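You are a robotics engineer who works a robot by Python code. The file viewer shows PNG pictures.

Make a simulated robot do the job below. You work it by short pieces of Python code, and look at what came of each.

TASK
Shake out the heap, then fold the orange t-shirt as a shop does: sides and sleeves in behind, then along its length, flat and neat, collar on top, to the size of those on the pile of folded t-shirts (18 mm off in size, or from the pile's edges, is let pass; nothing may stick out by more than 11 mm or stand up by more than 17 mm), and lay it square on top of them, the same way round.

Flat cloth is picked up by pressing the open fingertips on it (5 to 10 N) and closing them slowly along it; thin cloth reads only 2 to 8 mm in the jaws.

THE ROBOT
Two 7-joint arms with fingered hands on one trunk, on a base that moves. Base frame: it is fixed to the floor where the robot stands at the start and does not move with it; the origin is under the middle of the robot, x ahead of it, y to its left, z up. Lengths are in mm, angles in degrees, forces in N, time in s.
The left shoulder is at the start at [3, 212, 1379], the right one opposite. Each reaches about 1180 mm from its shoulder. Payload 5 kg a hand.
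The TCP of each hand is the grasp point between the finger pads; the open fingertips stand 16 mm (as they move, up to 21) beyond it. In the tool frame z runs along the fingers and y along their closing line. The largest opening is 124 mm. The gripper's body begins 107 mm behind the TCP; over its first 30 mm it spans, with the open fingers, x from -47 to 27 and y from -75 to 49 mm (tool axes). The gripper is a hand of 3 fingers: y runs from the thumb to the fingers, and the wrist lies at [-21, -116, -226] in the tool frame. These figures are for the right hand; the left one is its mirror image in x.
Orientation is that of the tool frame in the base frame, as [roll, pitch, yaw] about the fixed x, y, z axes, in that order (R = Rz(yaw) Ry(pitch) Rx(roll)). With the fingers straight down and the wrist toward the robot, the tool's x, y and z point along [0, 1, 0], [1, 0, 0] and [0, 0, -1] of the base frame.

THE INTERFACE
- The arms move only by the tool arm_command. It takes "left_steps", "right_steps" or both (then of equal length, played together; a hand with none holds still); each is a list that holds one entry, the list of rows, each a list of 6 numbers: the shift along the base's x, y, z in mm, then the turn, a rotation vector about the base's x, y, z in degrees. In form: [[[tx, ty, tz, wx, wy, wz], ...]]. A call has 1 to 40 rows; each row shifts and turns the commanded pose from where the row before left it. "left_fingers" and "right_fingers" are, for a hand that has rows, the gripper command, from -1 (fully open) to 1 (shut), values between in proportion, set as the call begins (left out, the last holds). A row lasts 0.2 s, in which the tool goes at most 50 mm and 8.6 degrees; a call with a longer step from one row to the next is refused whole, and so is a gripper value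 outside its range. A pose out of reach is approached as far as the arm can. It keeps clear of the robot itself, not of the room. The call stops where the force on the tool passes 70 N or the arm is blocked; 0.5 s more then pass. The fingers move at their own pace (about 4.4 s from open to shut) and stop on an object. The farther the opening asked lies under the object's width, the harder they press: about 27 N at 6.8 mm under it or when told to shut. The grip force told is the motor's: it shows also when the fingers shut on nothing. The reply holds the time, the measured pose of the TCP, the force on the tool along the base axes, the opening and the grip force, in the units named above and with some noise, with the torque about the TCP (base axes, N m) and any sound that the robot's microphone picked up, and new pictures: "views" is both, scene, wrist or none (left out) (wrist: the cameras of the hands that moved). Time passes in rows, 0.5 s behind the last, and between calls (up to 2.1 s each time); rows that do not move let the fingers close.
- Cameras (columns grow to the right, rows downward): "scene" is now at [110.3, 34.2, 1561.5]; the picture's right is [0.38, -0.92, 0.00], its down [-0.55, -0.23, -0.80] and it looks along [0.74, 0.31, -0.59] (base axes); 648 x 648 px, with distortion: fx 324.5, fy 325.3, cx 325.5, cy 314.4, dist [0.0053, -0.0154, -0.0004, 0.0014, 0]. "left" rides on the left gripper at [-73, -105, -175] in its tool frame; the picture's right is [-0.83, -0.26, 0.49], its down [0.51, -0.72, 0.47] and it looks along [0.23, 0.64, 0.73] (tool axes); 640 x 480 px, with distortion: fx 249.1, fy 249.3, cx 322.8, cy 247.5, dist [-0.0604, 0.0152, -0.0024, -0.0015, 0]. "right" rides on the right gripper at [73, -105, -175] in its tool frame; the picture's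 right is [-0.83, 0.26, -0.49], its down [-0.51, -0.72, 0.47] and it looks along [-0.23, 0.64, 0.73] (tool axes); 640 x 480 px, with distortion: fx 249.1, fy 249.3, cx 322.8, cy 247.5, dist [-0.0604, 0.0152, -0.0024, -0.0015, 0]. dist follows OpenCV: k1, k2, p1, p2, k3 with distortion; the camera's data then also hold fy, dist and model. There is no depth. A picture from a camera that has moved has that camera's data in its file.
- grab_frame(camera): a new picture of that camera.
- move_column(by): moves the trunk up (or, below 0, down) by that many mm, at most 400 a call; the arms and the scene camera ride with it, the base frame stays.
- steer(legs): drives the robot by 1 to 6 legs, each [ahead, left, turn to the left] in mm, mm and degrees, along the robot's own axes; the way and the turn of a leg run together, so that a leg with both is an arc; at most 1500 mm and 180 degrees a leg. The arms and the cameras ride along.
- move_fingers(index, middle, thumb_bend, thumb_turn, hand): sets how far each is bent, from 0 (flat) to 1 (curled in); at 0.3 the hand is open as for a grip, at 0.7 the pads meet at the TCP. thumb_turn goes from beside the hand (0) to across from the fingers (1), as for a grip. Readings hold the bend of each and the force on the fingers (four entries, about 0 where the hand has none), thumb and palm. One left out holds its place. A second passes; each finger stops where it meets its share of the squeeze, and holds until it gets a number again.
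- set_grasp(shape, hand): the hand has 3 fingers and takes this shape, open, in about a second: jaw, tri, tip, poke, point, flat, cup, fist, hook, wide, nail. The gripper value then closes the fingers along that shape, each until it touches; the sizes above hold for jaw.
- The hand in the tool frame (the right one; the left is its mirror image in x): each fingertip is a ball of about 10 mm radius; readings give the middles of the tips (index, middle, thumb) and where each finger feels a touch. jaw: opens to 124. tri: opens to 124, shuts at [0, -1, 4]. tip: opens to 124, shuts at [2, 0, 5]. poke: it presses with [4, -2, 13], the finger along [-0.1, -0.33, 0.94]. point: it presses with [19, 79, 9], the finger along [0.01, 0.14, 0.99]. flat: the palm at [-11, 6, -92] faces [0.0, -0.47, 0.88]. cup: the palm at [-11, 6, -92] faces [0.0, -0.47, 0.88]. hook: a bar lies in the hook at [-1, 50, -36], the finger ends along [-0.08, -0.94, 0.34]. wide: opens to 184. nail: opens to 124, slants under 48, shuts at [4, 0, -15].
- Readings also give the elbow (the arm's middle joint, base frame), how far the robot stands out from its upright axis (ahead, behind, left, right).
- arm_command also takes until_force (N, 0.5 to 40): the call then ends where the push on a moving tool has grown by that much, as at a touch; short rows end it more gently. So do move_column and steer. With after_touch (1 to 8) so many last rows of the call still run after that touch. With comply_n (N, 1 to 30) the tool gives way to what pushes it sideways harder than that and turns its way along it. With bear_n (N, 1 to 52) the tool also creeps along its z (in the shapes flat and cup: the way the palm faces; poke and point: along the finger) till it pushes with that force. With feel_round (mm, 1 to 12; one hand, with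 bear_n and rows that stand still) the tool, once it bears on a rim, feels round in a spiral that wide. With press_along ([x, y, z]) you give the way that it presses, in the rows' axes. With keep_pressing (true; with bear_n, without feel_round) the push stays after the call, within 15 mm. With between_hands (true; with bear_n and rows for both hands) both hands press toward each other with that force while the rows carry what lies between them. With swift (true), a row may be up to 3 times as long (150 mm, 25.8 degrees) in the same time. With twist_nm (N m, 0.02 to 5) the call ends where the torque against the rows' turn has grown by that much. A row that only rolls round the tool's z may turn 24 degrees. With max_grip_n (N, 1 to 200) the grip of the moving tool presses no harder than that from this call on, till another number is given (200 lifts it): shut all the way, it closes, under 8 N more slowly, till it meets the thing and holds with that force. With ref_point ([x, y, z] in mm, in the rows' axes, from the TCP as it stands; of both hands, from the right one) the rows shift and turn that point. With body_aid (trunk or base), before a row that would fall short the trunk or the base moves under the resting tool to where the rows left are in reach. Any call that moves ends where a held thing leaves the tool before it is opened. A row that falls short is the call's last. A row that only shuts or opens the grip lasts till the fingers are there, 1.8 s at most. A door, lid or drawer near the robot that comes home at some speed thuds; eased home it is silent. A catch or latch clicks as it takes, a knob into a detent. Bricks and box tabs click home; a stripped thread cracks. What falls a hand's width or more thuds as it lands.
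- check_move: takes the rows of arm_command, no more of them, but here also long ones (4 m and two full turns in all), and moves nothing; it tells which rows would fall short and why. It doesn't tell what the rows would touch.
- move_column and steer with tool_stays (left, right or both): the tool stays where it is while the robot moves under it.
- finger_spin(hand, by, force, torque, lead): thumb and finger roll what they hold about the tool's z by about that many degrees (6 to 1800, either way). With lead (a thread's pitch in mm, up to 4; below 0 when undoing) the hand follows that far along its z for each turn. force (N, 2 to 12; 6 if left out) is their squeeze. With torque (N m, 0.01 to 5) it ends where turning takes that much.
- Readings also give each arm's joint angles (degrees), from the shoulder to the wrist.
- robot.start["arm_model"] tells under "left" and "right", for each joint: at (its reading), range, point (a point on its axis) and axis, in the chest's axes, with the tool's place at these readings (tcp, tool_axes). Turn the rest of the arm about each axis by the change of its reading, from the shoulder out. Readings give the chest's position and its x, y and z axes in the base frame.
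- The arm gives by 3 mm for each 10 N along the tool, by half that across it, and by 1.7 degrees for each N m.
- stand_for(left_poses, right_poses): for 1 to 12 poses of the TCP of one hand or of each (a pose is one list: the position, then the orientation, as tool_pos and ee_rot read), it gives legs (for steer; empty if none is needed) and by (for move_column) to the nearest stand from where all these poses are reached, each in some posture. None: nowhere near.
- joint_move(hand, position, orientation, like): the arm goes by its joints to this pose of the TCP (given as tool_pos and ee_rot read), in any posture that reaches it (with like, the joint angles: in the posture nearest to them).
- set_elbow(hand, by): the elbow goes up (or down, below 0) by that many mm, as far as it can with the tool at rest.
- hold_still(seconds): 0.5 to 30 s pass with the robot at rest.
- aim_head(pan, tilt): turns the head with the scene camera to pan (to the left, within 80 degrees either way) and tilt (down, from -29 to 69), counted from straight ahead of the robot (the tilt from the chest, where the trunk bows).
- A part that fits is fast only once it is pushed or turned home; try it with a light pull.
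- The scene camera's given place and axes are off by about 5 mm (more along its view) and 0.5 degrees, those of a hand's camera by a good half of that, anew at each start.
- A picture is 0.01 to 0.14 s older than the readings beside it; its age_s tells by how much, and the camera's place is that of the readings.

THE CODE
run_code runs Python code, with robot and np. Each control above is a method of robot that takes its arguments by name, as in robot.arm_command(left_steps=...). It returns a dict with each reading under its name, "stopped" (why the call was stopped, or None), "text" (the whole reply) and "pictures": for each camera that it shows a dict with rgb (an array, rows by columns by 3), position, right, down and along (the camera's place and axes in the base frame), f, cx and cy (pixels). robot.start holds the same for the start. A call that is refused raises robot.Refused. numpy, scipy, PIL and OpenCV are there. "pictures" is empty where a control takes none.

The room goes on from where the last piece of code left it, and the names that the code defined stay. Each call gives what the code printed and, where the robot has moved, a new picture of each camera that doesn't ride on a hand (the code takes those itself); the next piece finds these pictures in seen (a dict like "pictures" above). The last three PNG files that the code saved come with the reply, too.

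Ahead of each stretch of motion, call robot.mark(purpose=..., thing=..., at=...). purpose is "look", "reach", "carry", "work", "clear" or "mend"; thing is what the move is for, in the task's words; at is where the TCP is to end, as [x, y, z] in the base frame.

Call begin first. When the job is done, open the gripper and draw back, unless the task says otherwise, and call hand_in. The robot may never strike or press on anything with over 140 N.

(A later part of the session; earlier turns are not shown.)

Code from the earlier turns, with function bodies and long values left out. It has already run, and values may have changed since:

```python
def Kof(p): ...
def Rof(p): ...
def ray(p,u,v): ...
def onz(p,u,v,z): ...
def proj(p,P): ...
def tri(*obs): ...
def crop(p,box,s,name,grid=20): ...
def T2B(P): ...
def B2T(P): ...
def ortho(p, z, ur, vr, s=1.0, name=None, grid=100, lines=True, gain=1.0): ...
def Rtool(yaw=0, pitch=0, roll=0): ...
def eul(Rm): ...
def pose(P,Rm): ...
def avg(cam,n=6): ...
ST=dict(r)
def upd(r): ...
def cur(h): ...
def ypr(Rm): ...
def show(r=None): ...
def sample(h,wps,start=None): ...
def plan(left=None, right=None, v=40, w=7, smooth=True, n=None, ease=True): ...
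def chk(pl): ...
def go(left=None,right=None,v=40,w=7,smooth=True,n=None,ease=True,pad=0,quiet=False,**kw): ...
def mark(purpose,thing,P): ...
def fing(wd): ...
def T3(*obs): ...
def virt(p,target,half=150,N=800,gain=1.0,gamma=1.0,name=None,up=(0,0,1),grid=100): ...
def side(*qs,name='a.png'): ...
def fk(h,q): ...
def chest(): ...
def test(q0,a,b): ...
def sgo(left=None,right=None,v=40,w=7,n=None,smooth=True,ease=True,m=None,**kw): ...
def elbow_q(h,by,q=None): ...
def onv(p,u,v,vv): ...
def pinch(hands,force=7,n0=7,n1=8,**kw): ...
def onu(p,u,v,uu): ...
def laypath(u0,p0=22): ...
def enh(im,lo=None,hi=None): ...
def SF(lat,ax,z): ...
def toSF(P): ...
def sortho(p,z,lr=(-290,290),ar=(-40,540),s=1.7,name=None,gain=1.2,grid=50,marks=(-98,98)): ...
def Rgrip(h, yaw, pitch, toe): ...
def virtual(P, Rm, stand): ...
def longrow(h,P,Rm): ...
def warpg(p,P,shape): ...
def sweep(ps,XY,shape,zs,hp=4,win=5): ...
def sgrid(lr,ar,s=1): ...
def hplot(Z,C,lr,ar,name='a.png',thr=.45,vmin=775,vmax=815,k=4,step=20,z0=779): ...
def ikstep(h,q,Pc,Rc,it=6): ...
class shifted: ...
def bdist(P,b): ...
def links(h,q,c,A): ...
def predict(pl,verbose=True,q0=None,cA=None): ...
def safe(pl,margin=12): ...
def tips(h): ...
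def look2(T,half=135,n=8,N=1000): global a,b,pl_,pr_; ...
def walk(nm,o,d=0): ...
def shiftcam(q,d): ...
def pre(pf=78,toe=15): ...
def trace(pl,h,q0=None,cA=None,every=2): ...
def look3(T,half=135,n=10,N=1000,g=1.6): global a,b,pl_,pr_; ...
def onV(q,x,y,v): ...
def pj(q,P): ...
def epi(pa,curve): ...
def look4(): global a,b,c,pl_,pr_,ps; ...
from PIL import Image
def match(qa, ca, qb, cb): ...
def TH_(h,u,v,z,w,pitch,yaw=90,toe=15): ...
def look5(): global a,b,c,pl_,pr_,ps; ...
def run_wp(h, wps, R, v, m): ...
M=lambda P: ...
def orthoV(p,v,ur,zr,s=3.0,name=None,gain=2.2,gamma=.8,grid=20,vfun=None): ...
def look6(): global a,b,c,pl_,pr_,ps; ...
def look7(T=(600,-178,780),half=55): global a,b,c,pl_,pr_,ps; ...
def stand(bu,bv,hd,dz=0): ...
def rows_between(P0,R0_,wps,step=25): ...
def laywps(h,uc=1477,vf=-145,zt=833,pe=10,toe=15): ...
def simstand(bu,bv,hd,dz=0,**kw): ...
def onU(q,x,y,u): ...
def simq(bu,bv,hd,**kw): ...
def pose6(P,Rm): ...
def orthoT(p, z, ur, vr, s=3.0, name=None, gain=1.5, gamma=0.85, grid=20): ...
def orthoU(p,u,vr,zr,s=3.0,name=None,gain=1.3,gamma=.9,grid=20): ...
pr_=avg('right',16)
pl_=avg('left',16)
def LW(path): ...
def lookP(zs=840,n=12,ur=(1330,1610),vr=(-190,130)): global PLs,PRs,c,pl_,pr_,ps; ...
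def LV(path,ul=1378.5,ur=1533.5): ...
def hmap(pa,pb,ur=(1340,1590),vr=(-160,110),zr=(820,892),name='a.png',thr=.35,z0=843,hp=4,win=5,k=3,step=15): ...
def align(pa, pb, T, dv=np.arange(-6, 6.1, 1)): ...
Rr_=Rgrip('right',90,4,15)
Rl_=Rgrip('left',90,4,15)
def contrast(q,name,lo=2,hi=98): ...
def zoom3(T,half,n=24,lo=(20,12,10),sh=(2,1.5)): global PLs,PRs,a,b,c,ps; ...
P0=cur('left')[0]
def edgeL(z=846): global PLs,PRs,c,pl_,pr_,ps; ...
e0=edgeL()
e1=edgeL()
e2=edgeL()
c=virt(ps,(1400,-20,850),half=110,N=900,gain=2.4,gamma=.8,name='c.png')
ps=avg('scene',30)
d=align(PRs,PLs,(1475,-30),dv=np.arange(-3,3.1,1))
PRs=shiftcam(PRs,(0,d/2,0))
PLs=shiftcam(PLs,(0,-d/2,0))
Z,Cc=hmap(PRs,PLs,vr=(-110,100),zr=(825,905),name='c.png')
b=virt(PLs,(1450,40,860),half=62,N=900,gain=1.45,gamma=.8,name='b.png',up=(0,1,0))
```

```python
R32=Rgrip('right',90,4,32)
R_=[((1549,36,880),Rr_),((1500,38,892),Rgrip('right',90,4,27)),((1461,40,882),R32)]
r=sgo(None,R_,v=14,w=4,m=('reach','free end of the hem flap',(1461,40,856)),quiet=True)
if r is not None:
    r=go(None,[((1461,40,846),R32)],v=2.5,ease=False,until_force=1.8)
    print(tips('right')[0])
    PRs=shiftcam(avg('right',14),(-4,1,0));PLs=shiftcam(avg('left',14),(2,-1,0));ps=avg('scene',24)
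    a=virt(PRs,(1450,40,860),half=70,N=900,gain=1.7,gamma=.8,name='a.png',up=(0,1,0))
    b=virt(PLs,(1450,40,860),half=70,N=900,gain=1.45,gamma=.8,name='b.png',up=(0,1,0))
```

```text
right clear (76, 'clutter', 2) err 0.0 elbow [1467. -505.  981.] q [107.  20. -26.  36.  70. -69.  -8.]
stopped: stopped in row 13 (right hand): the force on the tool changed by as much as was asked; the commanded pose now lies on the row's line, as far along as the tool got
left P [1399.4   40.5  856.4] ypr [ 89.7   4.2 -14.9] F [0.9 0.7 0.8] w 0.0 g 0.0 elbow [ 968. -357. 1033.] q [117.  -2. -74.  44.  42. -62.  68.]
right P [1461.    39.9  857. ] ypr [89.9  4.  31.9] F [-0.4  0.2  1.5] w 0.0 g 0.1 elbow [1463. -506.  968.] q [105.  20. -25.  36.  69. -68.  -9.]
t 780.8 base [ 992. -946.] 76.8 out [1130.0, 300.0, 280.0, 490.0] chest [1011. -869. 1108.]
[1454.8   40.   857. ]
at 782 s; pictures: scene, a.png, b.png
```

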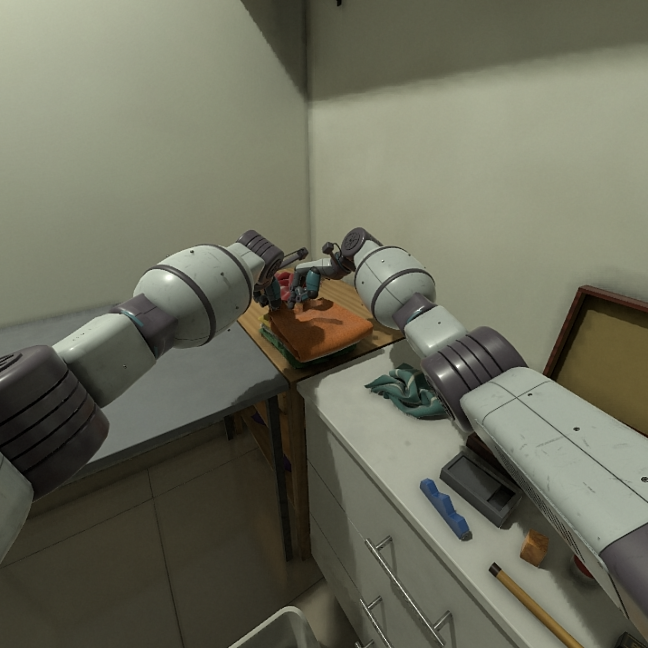

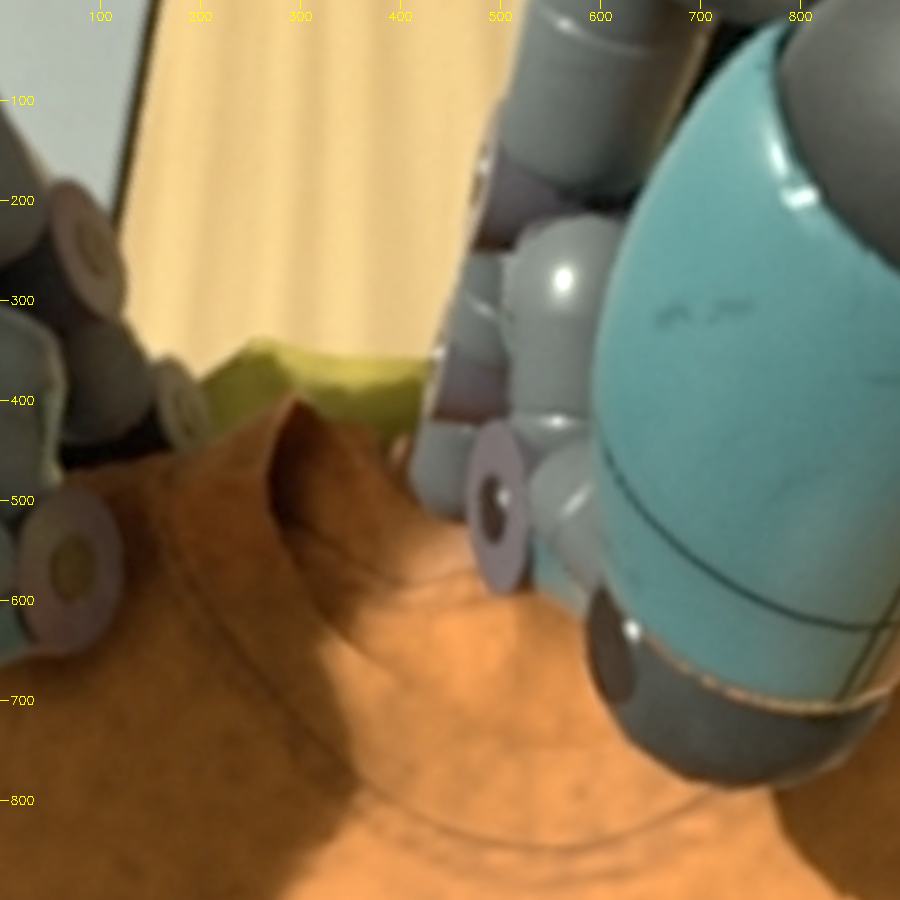

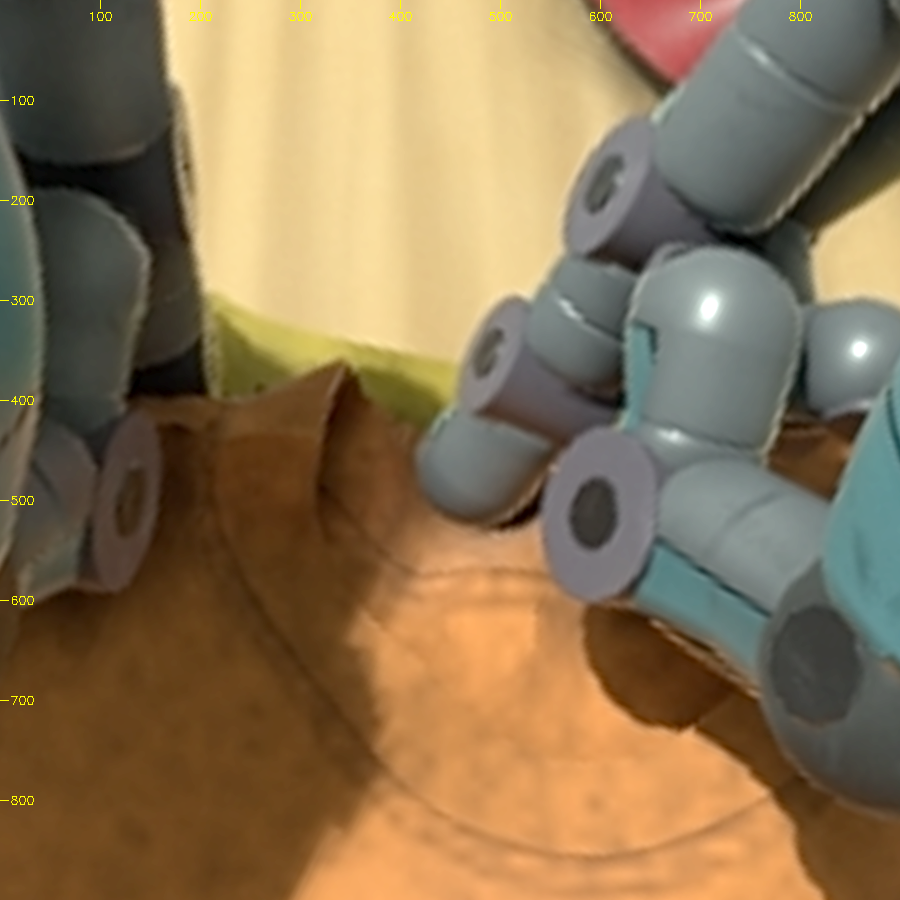

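```python
mark('work','slack of the hem flap, drawn to the right',(1485,40,853))
r=go(None,[((1462,40.5,854.5),R32),((1472,41,853.5),R32),((1485,40,853),R32)],v=2.5,ease=False,smooth=False,pad=2)
print(tips('right')[0])
PRs=shiftcam(avg('right',14),(-4,1,0));PLs=shiftcam(avg('left',14),(2,-1,0));ps=avg('scene',24)
a=virt(PRs,(1450,40,860),half=70,N=900,gain=1.7,gamma=.8,name='a.png',up=(0,1,0))
b=virt(PLs,(1450,40,860),half=70,N=900,gain=1.45,gamma=.8,name='b.png',up=(0,1,0))
c=virt(ps,(1430,-10,850),half=130,N=900,gain=2.0,gamma=.8,name='c.png')
```

```text
stopped: None
left P [1399.4   40.7  855.9] ypr [ 89.7   4.2 -14.9] F [1.5 0.5 0.1] w 0.0 g 0.0 elbow [ 968. -357. 1033.] q [117.  -2. -74.  44.  42. -62.  68.]
right P [1485.5   40.7  852.7] ypr [90.4  4.3 32.3] F [-0.9 -0.6  2.7] w 0.0 g 0.1 elbow [1461. -498.  991.] q [108.  19. -23.  28.  70. -68. -15.]
t 784.8 base [ 992. -946.] 76.8 out [1140.0, 300.0, 280.0, 510.0] chest [1011. -869. 1108.]
[1481.3   31.4  855.5]
at 786 s; pictures: scene, a.png, b.png, c.png
```

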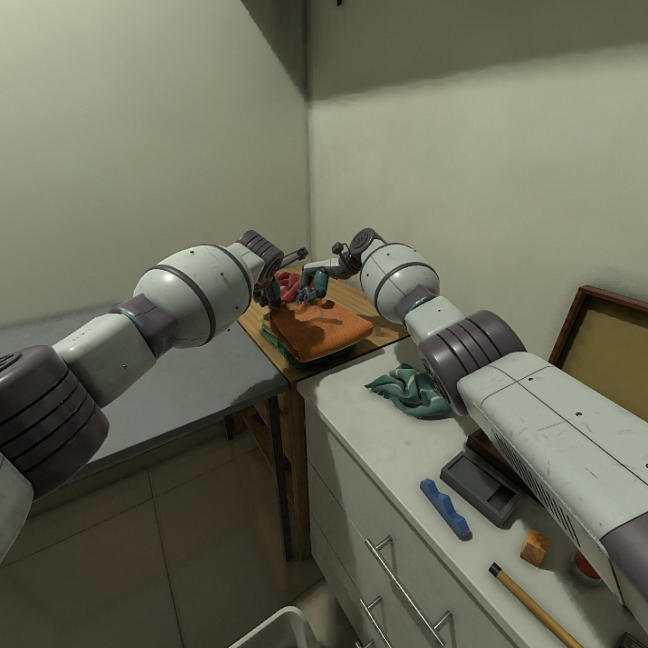

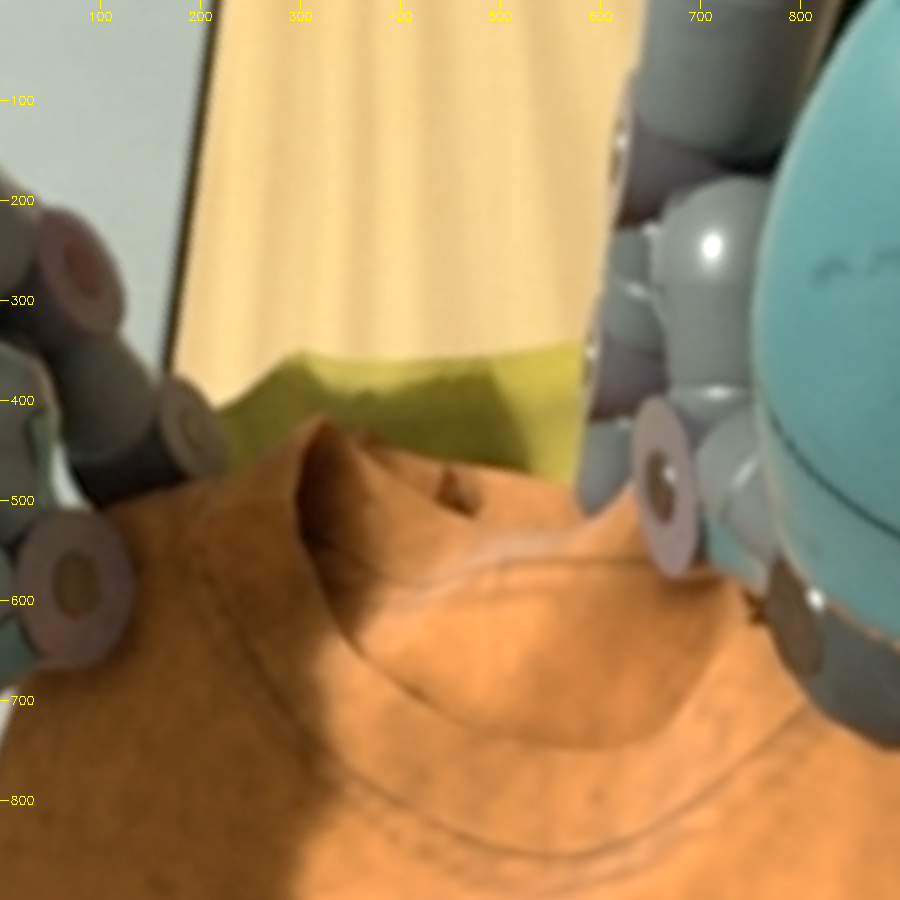

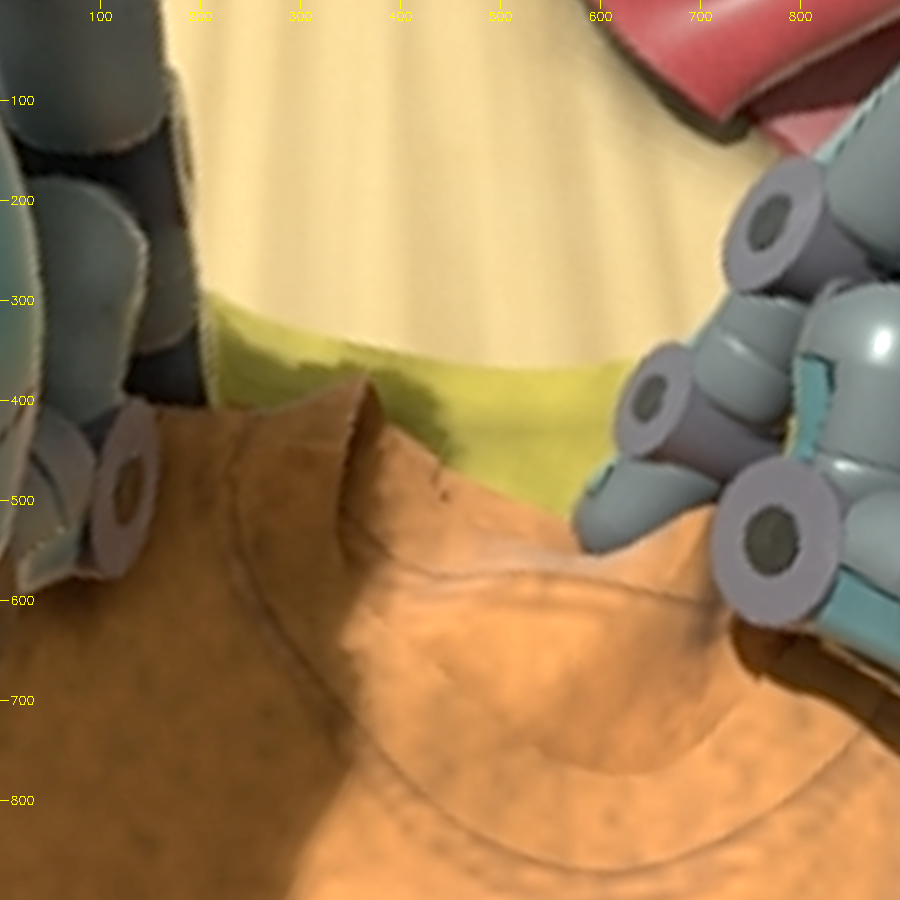

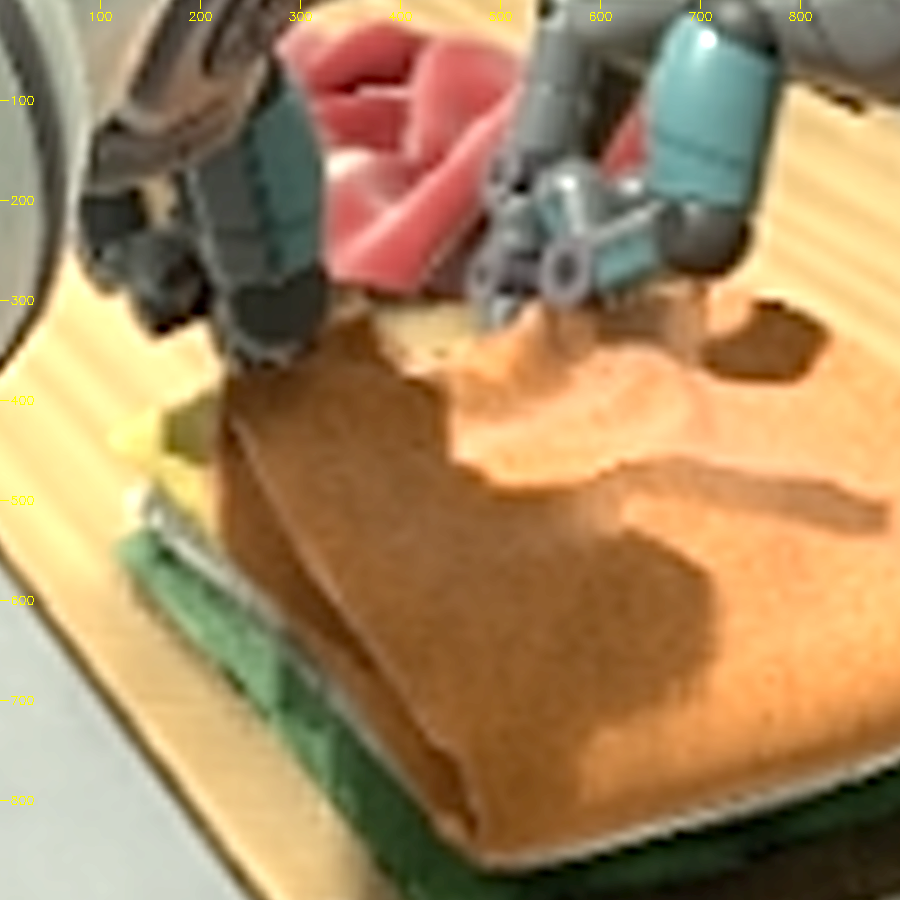

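```python
mark('clear','hem flap of the orange t-shirt',(1546,15,893))
r=sgo(None,[((1484,44,862),R32),((1486,50,884),R32),((1520,32,897),Rgrip('right',90,4,22)),((1549,14,895),Rr_)],v=9,w=3,quiet=True)
r=sgo([((1399,44,861),Rl_),((1397,58,868),Rl_),((1392,60,890),Rl_),((1384,14,900),Rl_)],None,v=9,w=3,pad=3)
def survey(z=858,sh=((-4,1,0),(2,-1,0)),n=20,hm=True,vr=(-150,110)):
    global PRs,PLs,ps,c,Z,Cc
    PRs=shiftcam(avg('right',n),sh[0]);PLs=shiftcam(avg('left',n),sh[1]);ps=avg('scene',30)
    Image.fromarray(np.hstack([orthoT(p,z,(1335,1595),vr,s=3,gain=g) for p,g in ((PLs,1.45),(PRs,1.6))])).save('a.png')
    if hm:
        d=align(PRs,PLs,(1475,-40),dv=np.arange(-3,3.1,1))
        Z,Cc=hmap(shiftcam(PRs,(0,d/2,0)),shiftcam(PLs,(0,-d/2,0)),vr=vr,zr=(825,900),name='b.png')
    c=virt(ps,(1465,-60,860),half=160,N=900,gain=1.8,gamma=.85,name='c.png')
survey()
```

```text
right clear (62, 'pile', 10) err 0.0 elbow [1505. -528.  990.] q [108.  26. -30.  43.  61. -70.  -9.]
left clear (81, 'pile', 10) err 0.0 elbow [ 930. -345. 1044.] q [118.   2. -73.  55.  42. -69.  71.]
stopped: None
left P [1384.1   14.9  899.3] ypr [ 90.2   4.  -14.9] F [ 1.2  0.7 -0.3] w 0.0 g 0.0 elbow [ 925. -340. 1075.] q [122.   3. -82.  55.  50. -66.  75.]
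right P [1548.1   13.7  895.1] ypr [89.9  3.7 15. ] F [-0.6 -0.3  0.7] w 0.0 g 0.1 elbow [1503. -526.  990.] q [108.  26. -30.  43.  60. -71. -10.]
t 792.6 base [ 992. -946.] 76.8 out [1120.0, 300.0, 290.0, 520.0] chest [1011. -868. 1108.]
[0.35 0.47 0.67 0.8  0.74 0.54 0.41]
at 793 s; pictures: scene, a.png, b.png, c.png
```

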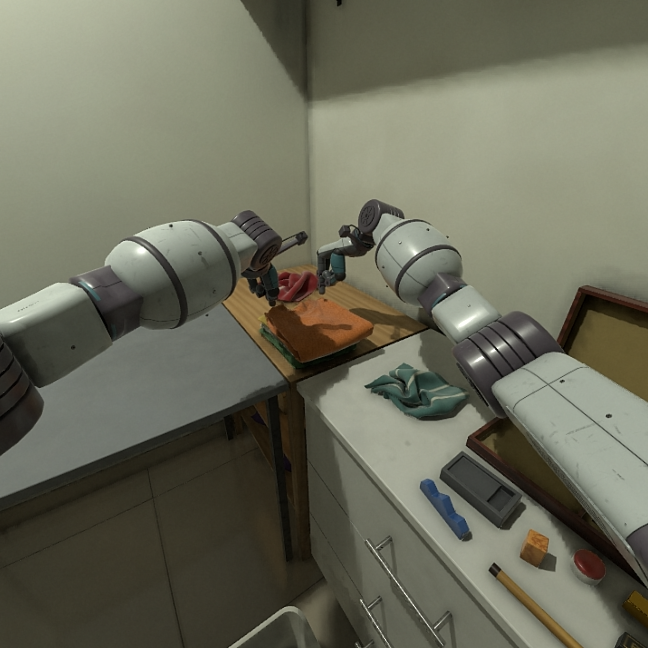

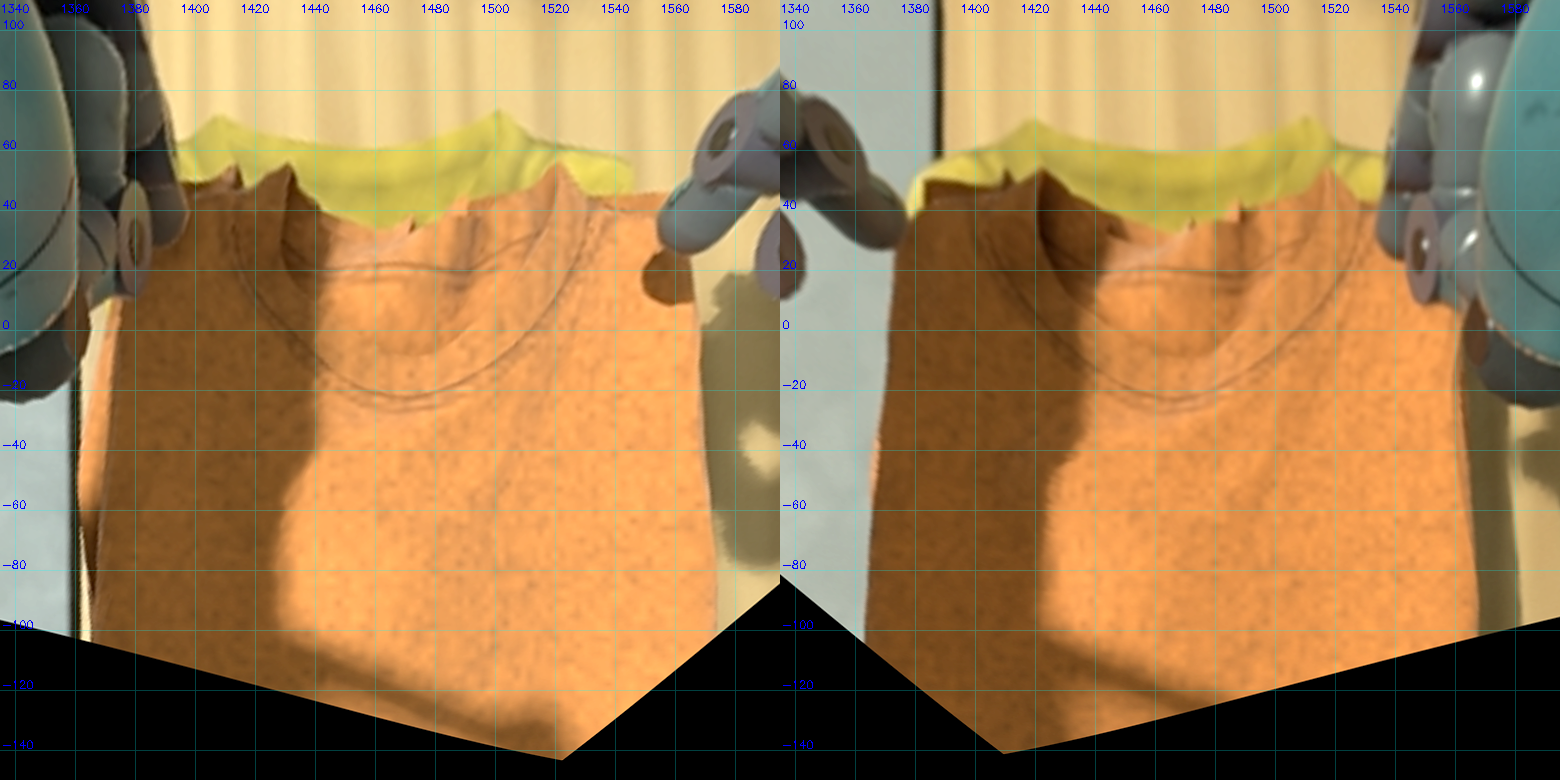

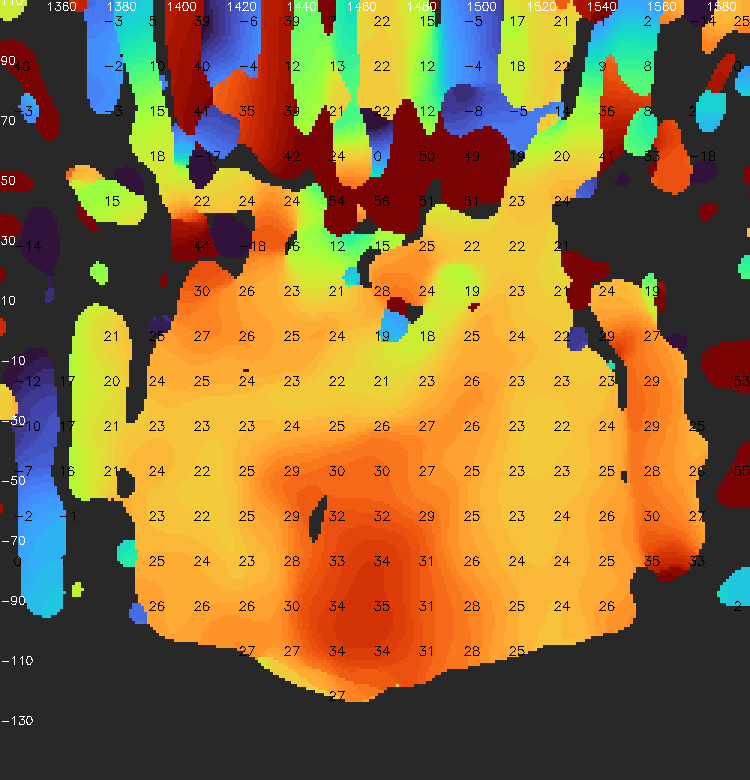

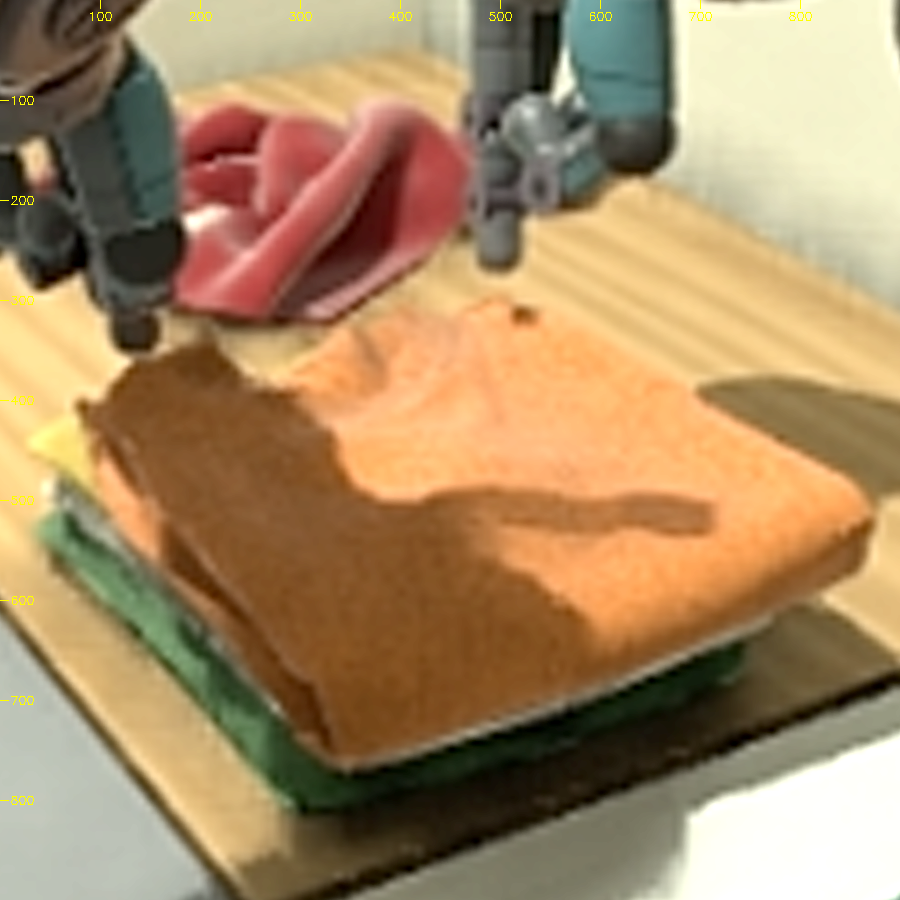

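```python
PR9,PL9,PS9=PRs,PLs,ps
mark('reach','shoulders of the orange t-shirt',(1548,12,862))
r=go(None,[((1548,12,872),Rr_),((1548,12,852),Rr_)],v=4,ease=False,smooth=False,until_force=1.8,quiet=True);print(r['stopped'])
r=go([((1384,10,876),Rl_),((1384,10,852),Rl_)],None,v=4,ease=False,smooth=False,until_force=1.8)
print(tips('left')[0],tips('right')[0])
survey(hm=False,n=10,sh=((-2,1,0),(1,-1,0)))
```

```text
stopped in row 10 (right hand): the force on the tool changed by as much as was asked; the commanded pose now lies on the row's line, as far along as the tool got
stopped: stopped in row 12 (left hand): the force on the tool changed by as much as was asked; the commanded pose now lies on the row's line, as far along as the tool got
left P [1383.7    9.6  861.9] ypr [ 90.2   4.1 -14.9] F [1.4 0.4 1.7] w 0.0 g 0.1 elbow [ 921. -341. 1051.] q [120.   4. -82.  56.  47. -64.  77.]
right P [1548.8   11.5  863.2] ypr [89.9  4.1 14.7] F [-0.6  0.2  1.2] w 0.0 g 0.0 elbow [1503. -533.  969.] q [105.  26. -29.  44.  60. -69. -10.]
t 798.2 base [ 992. -946.] 76.9 out [1120.0, 300.0, 290.0, 520.0] chest [1011. -869. 1108.]
[1388.4   11.2  859.7] [1542.4   12.7  861.3]
at 799 s; pictures: scene, a.png, c.png
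```

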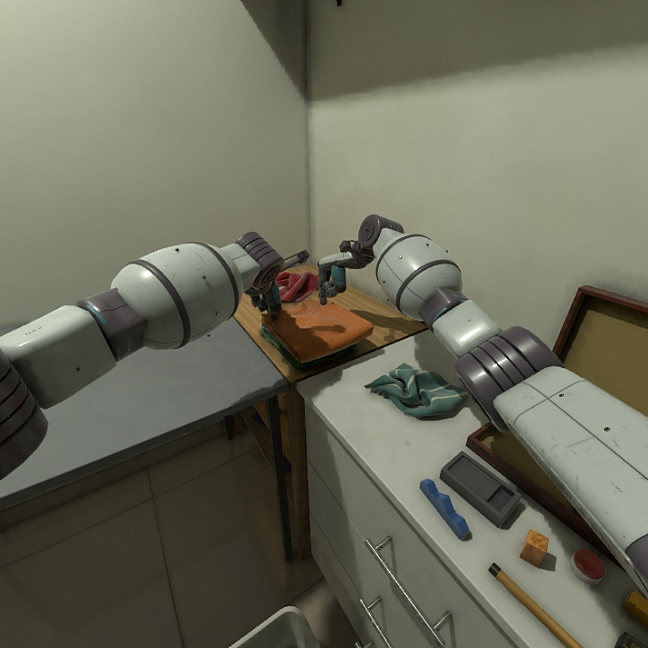

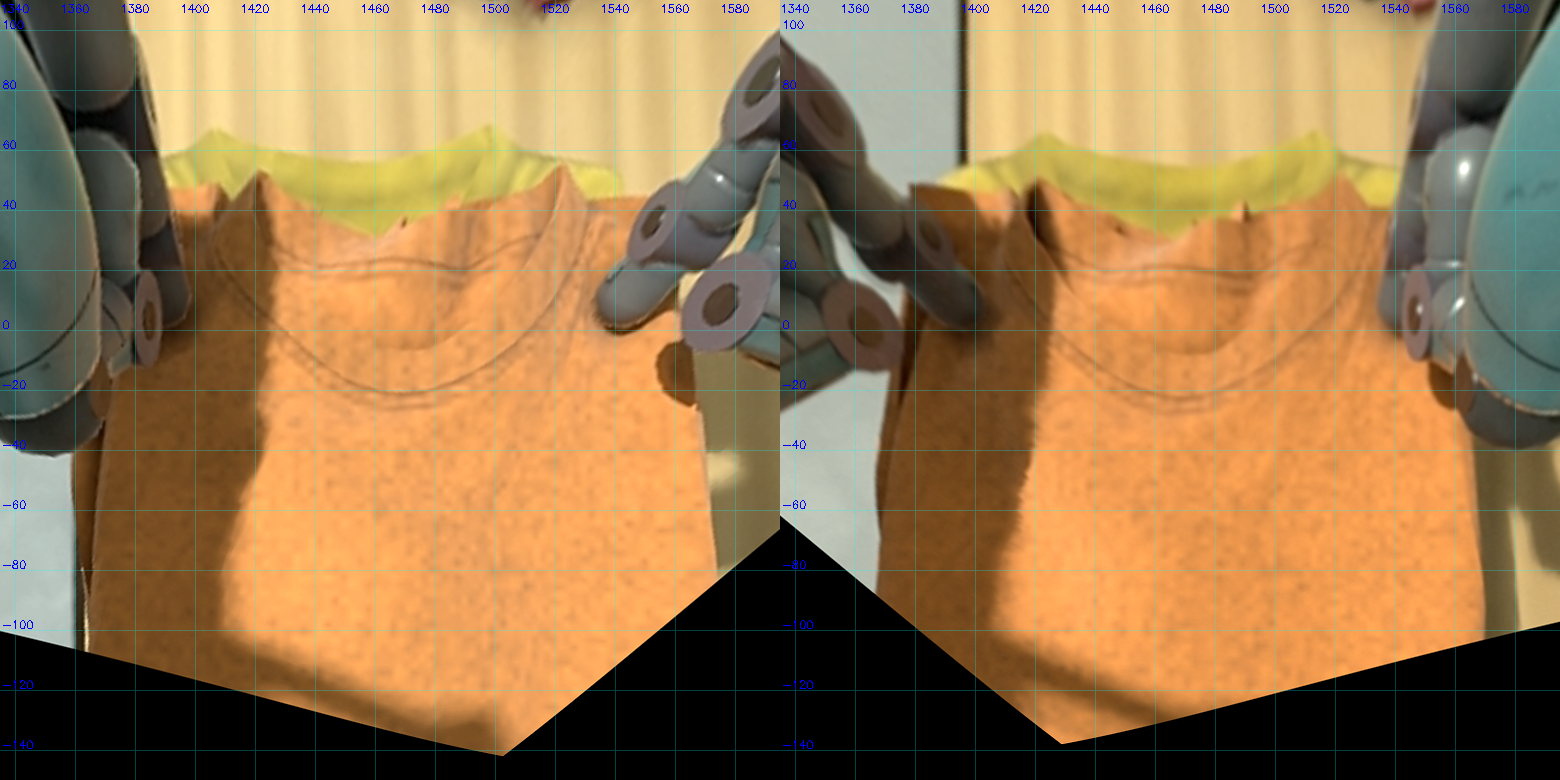

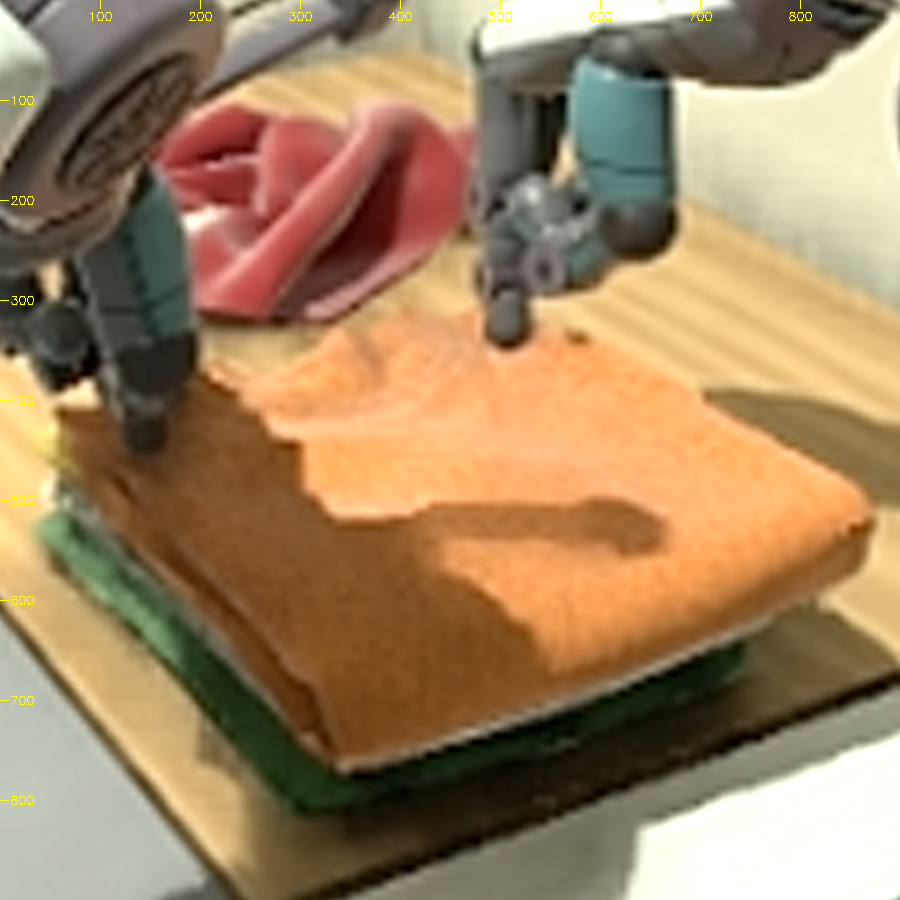

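```python
mark('work','collar half of the orange t-shirt, drawn forward',(1548,27,860))
r=go([((1383.7,11,862),Rl_),((1383,25,861.5),Rl_)],[((1548.8,12.5,861.3),Rr_),((1548.8,26.5,860.5),Rr_)],v=2.5,ease=False,smooth=False,pad=2)
print(tips('left')[0],tips('right')[0])
survey(hm=False,n=10,sh=((-2,1,0),(1,-1,0)))
```

```text
stopped: None
left P [1382.8   25.2  861.1] ypr [ 89.6   4.2 -15. ] F [ 0.9 -1.   1.5] w 0.0 g 0.0 elbow [ 930. -343. 1051.] q [120.   2. -82.  52.  48. -63.  74.]
right P [1549.2   26.   860.5] ypr [89.9  4.1 14.7] F [-0.3  0.1  1. ] w 0.0 g 0.1 elbow [1490. -518.  985.] q [107.  24. -29.  38.  60. -67. -13.]
t 801.5 base [ 992. -946.] 76.8 out [1130.0, 300.0, 290.0, 520.0] chest [1011. -869. 1108.]
[1388.8   26.3  858.8] [1543.7   18.3  861.7]
at 802 s; pictures: scene, a.png, c.png
```

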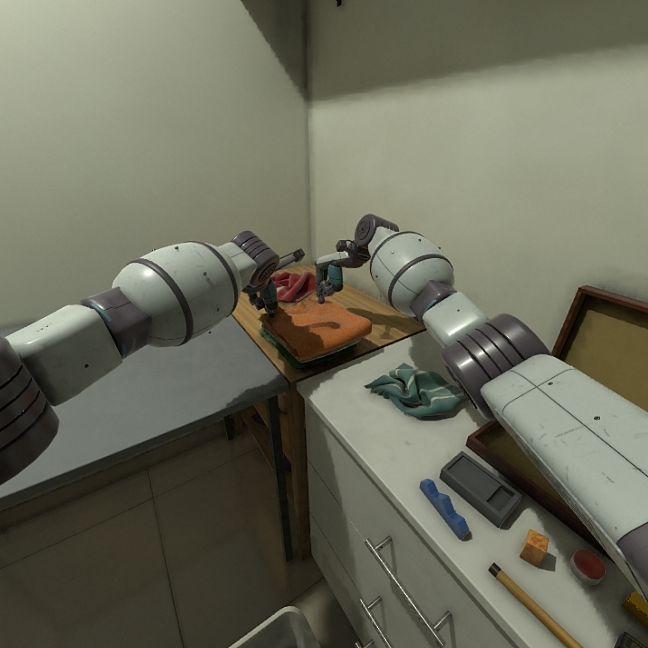

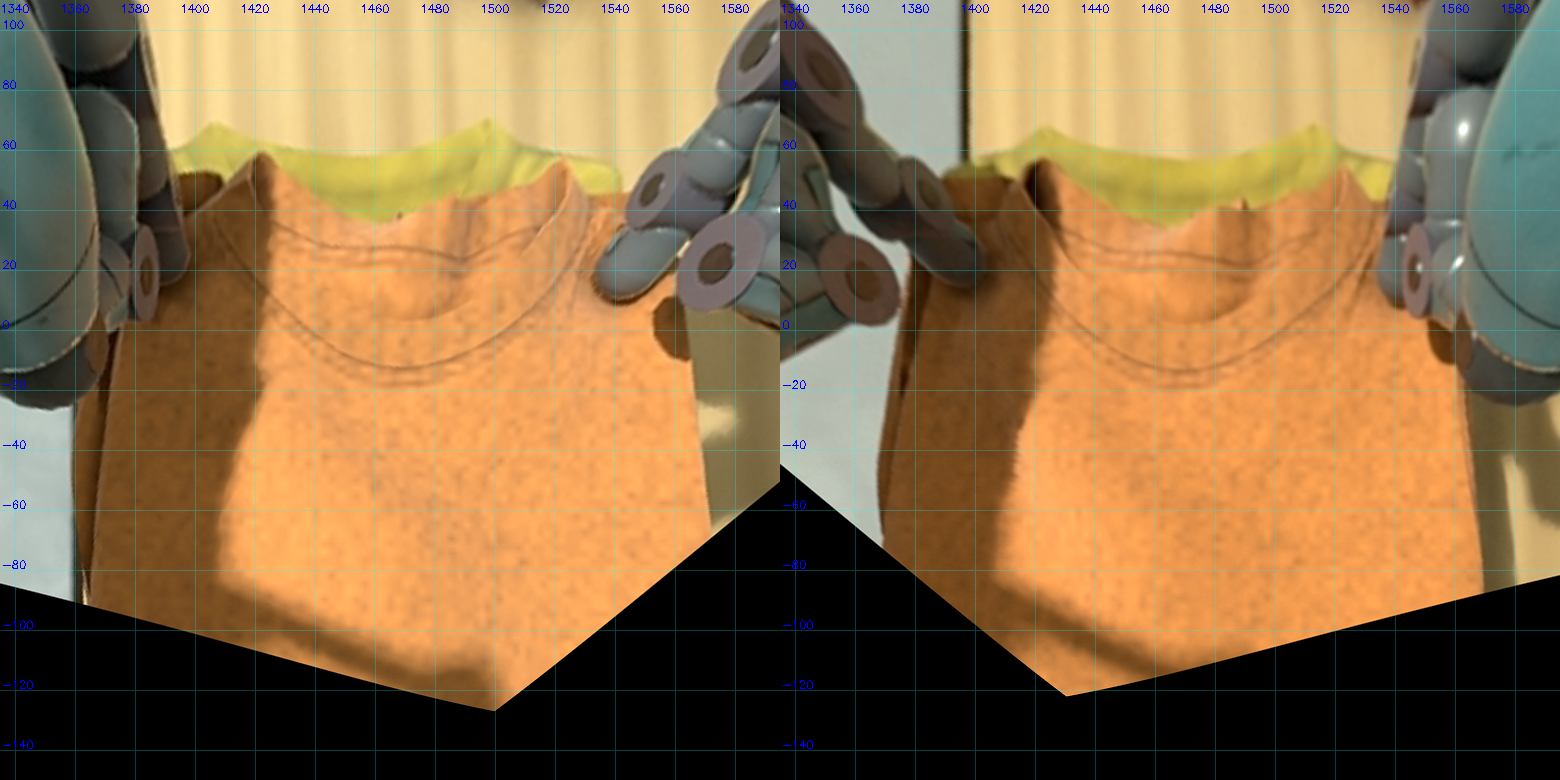

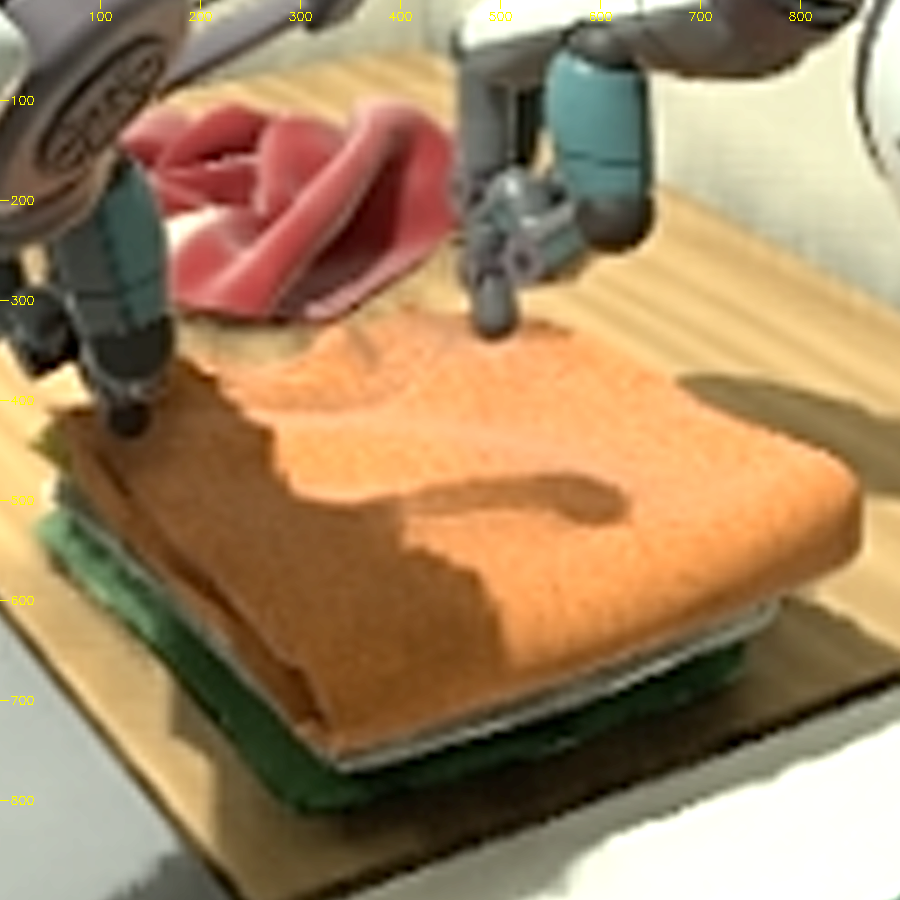

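```python
mark('work','collar half of the orange t-shirt, drawn forward',(1549,44,856))
r=go([((1382.5,27,860),Rl_),((1381,40,859),Rl_)],[((1549.2,28.5,857),Rr_),((1549.5,44,855.5),Rr_)],v=2.5,ease=False,smooth=False,pad=2)
print(tips('left')[0],tips('right')[0],ST['left_bend'],ST['right_bend'])
survey(hm=False,n=10,sh=((-2,1,0),(1,-1,0)),z=853)
```

```text
stopped: None
left P [1381.2   38.6  860.4] ypr [ 90.1   4.1 -15. ] F [ 1.  -0.7  1.6] w 0.0 g 0.1 elbow [ 941. -346. 1051.] q [120.   1. -81.  48.  48. -61.  72.]
right P [1548.    43.6  859.8] ypr [89.9  4.  15.5] F [-0.9 -2.6  4.6] w 0.0 g 0.0 elbow [1467. -496. 1018.] q [112.  20. -29.  27.  60. -65. -18.]
t 803.8 base [ 992. -946.] 76.8 out [1150.0, 300.0, 280.0, 510.0] chest [1011. -870. 1108.]
[1385.7   40.1  857.3] [1542.5   45.5  857.1] [0.71, 0.93, 1.0, 1.0] [0.71, 0.93, 1.0, 1.0]
at 804 s; pictures: scene, a.png, c.png
```

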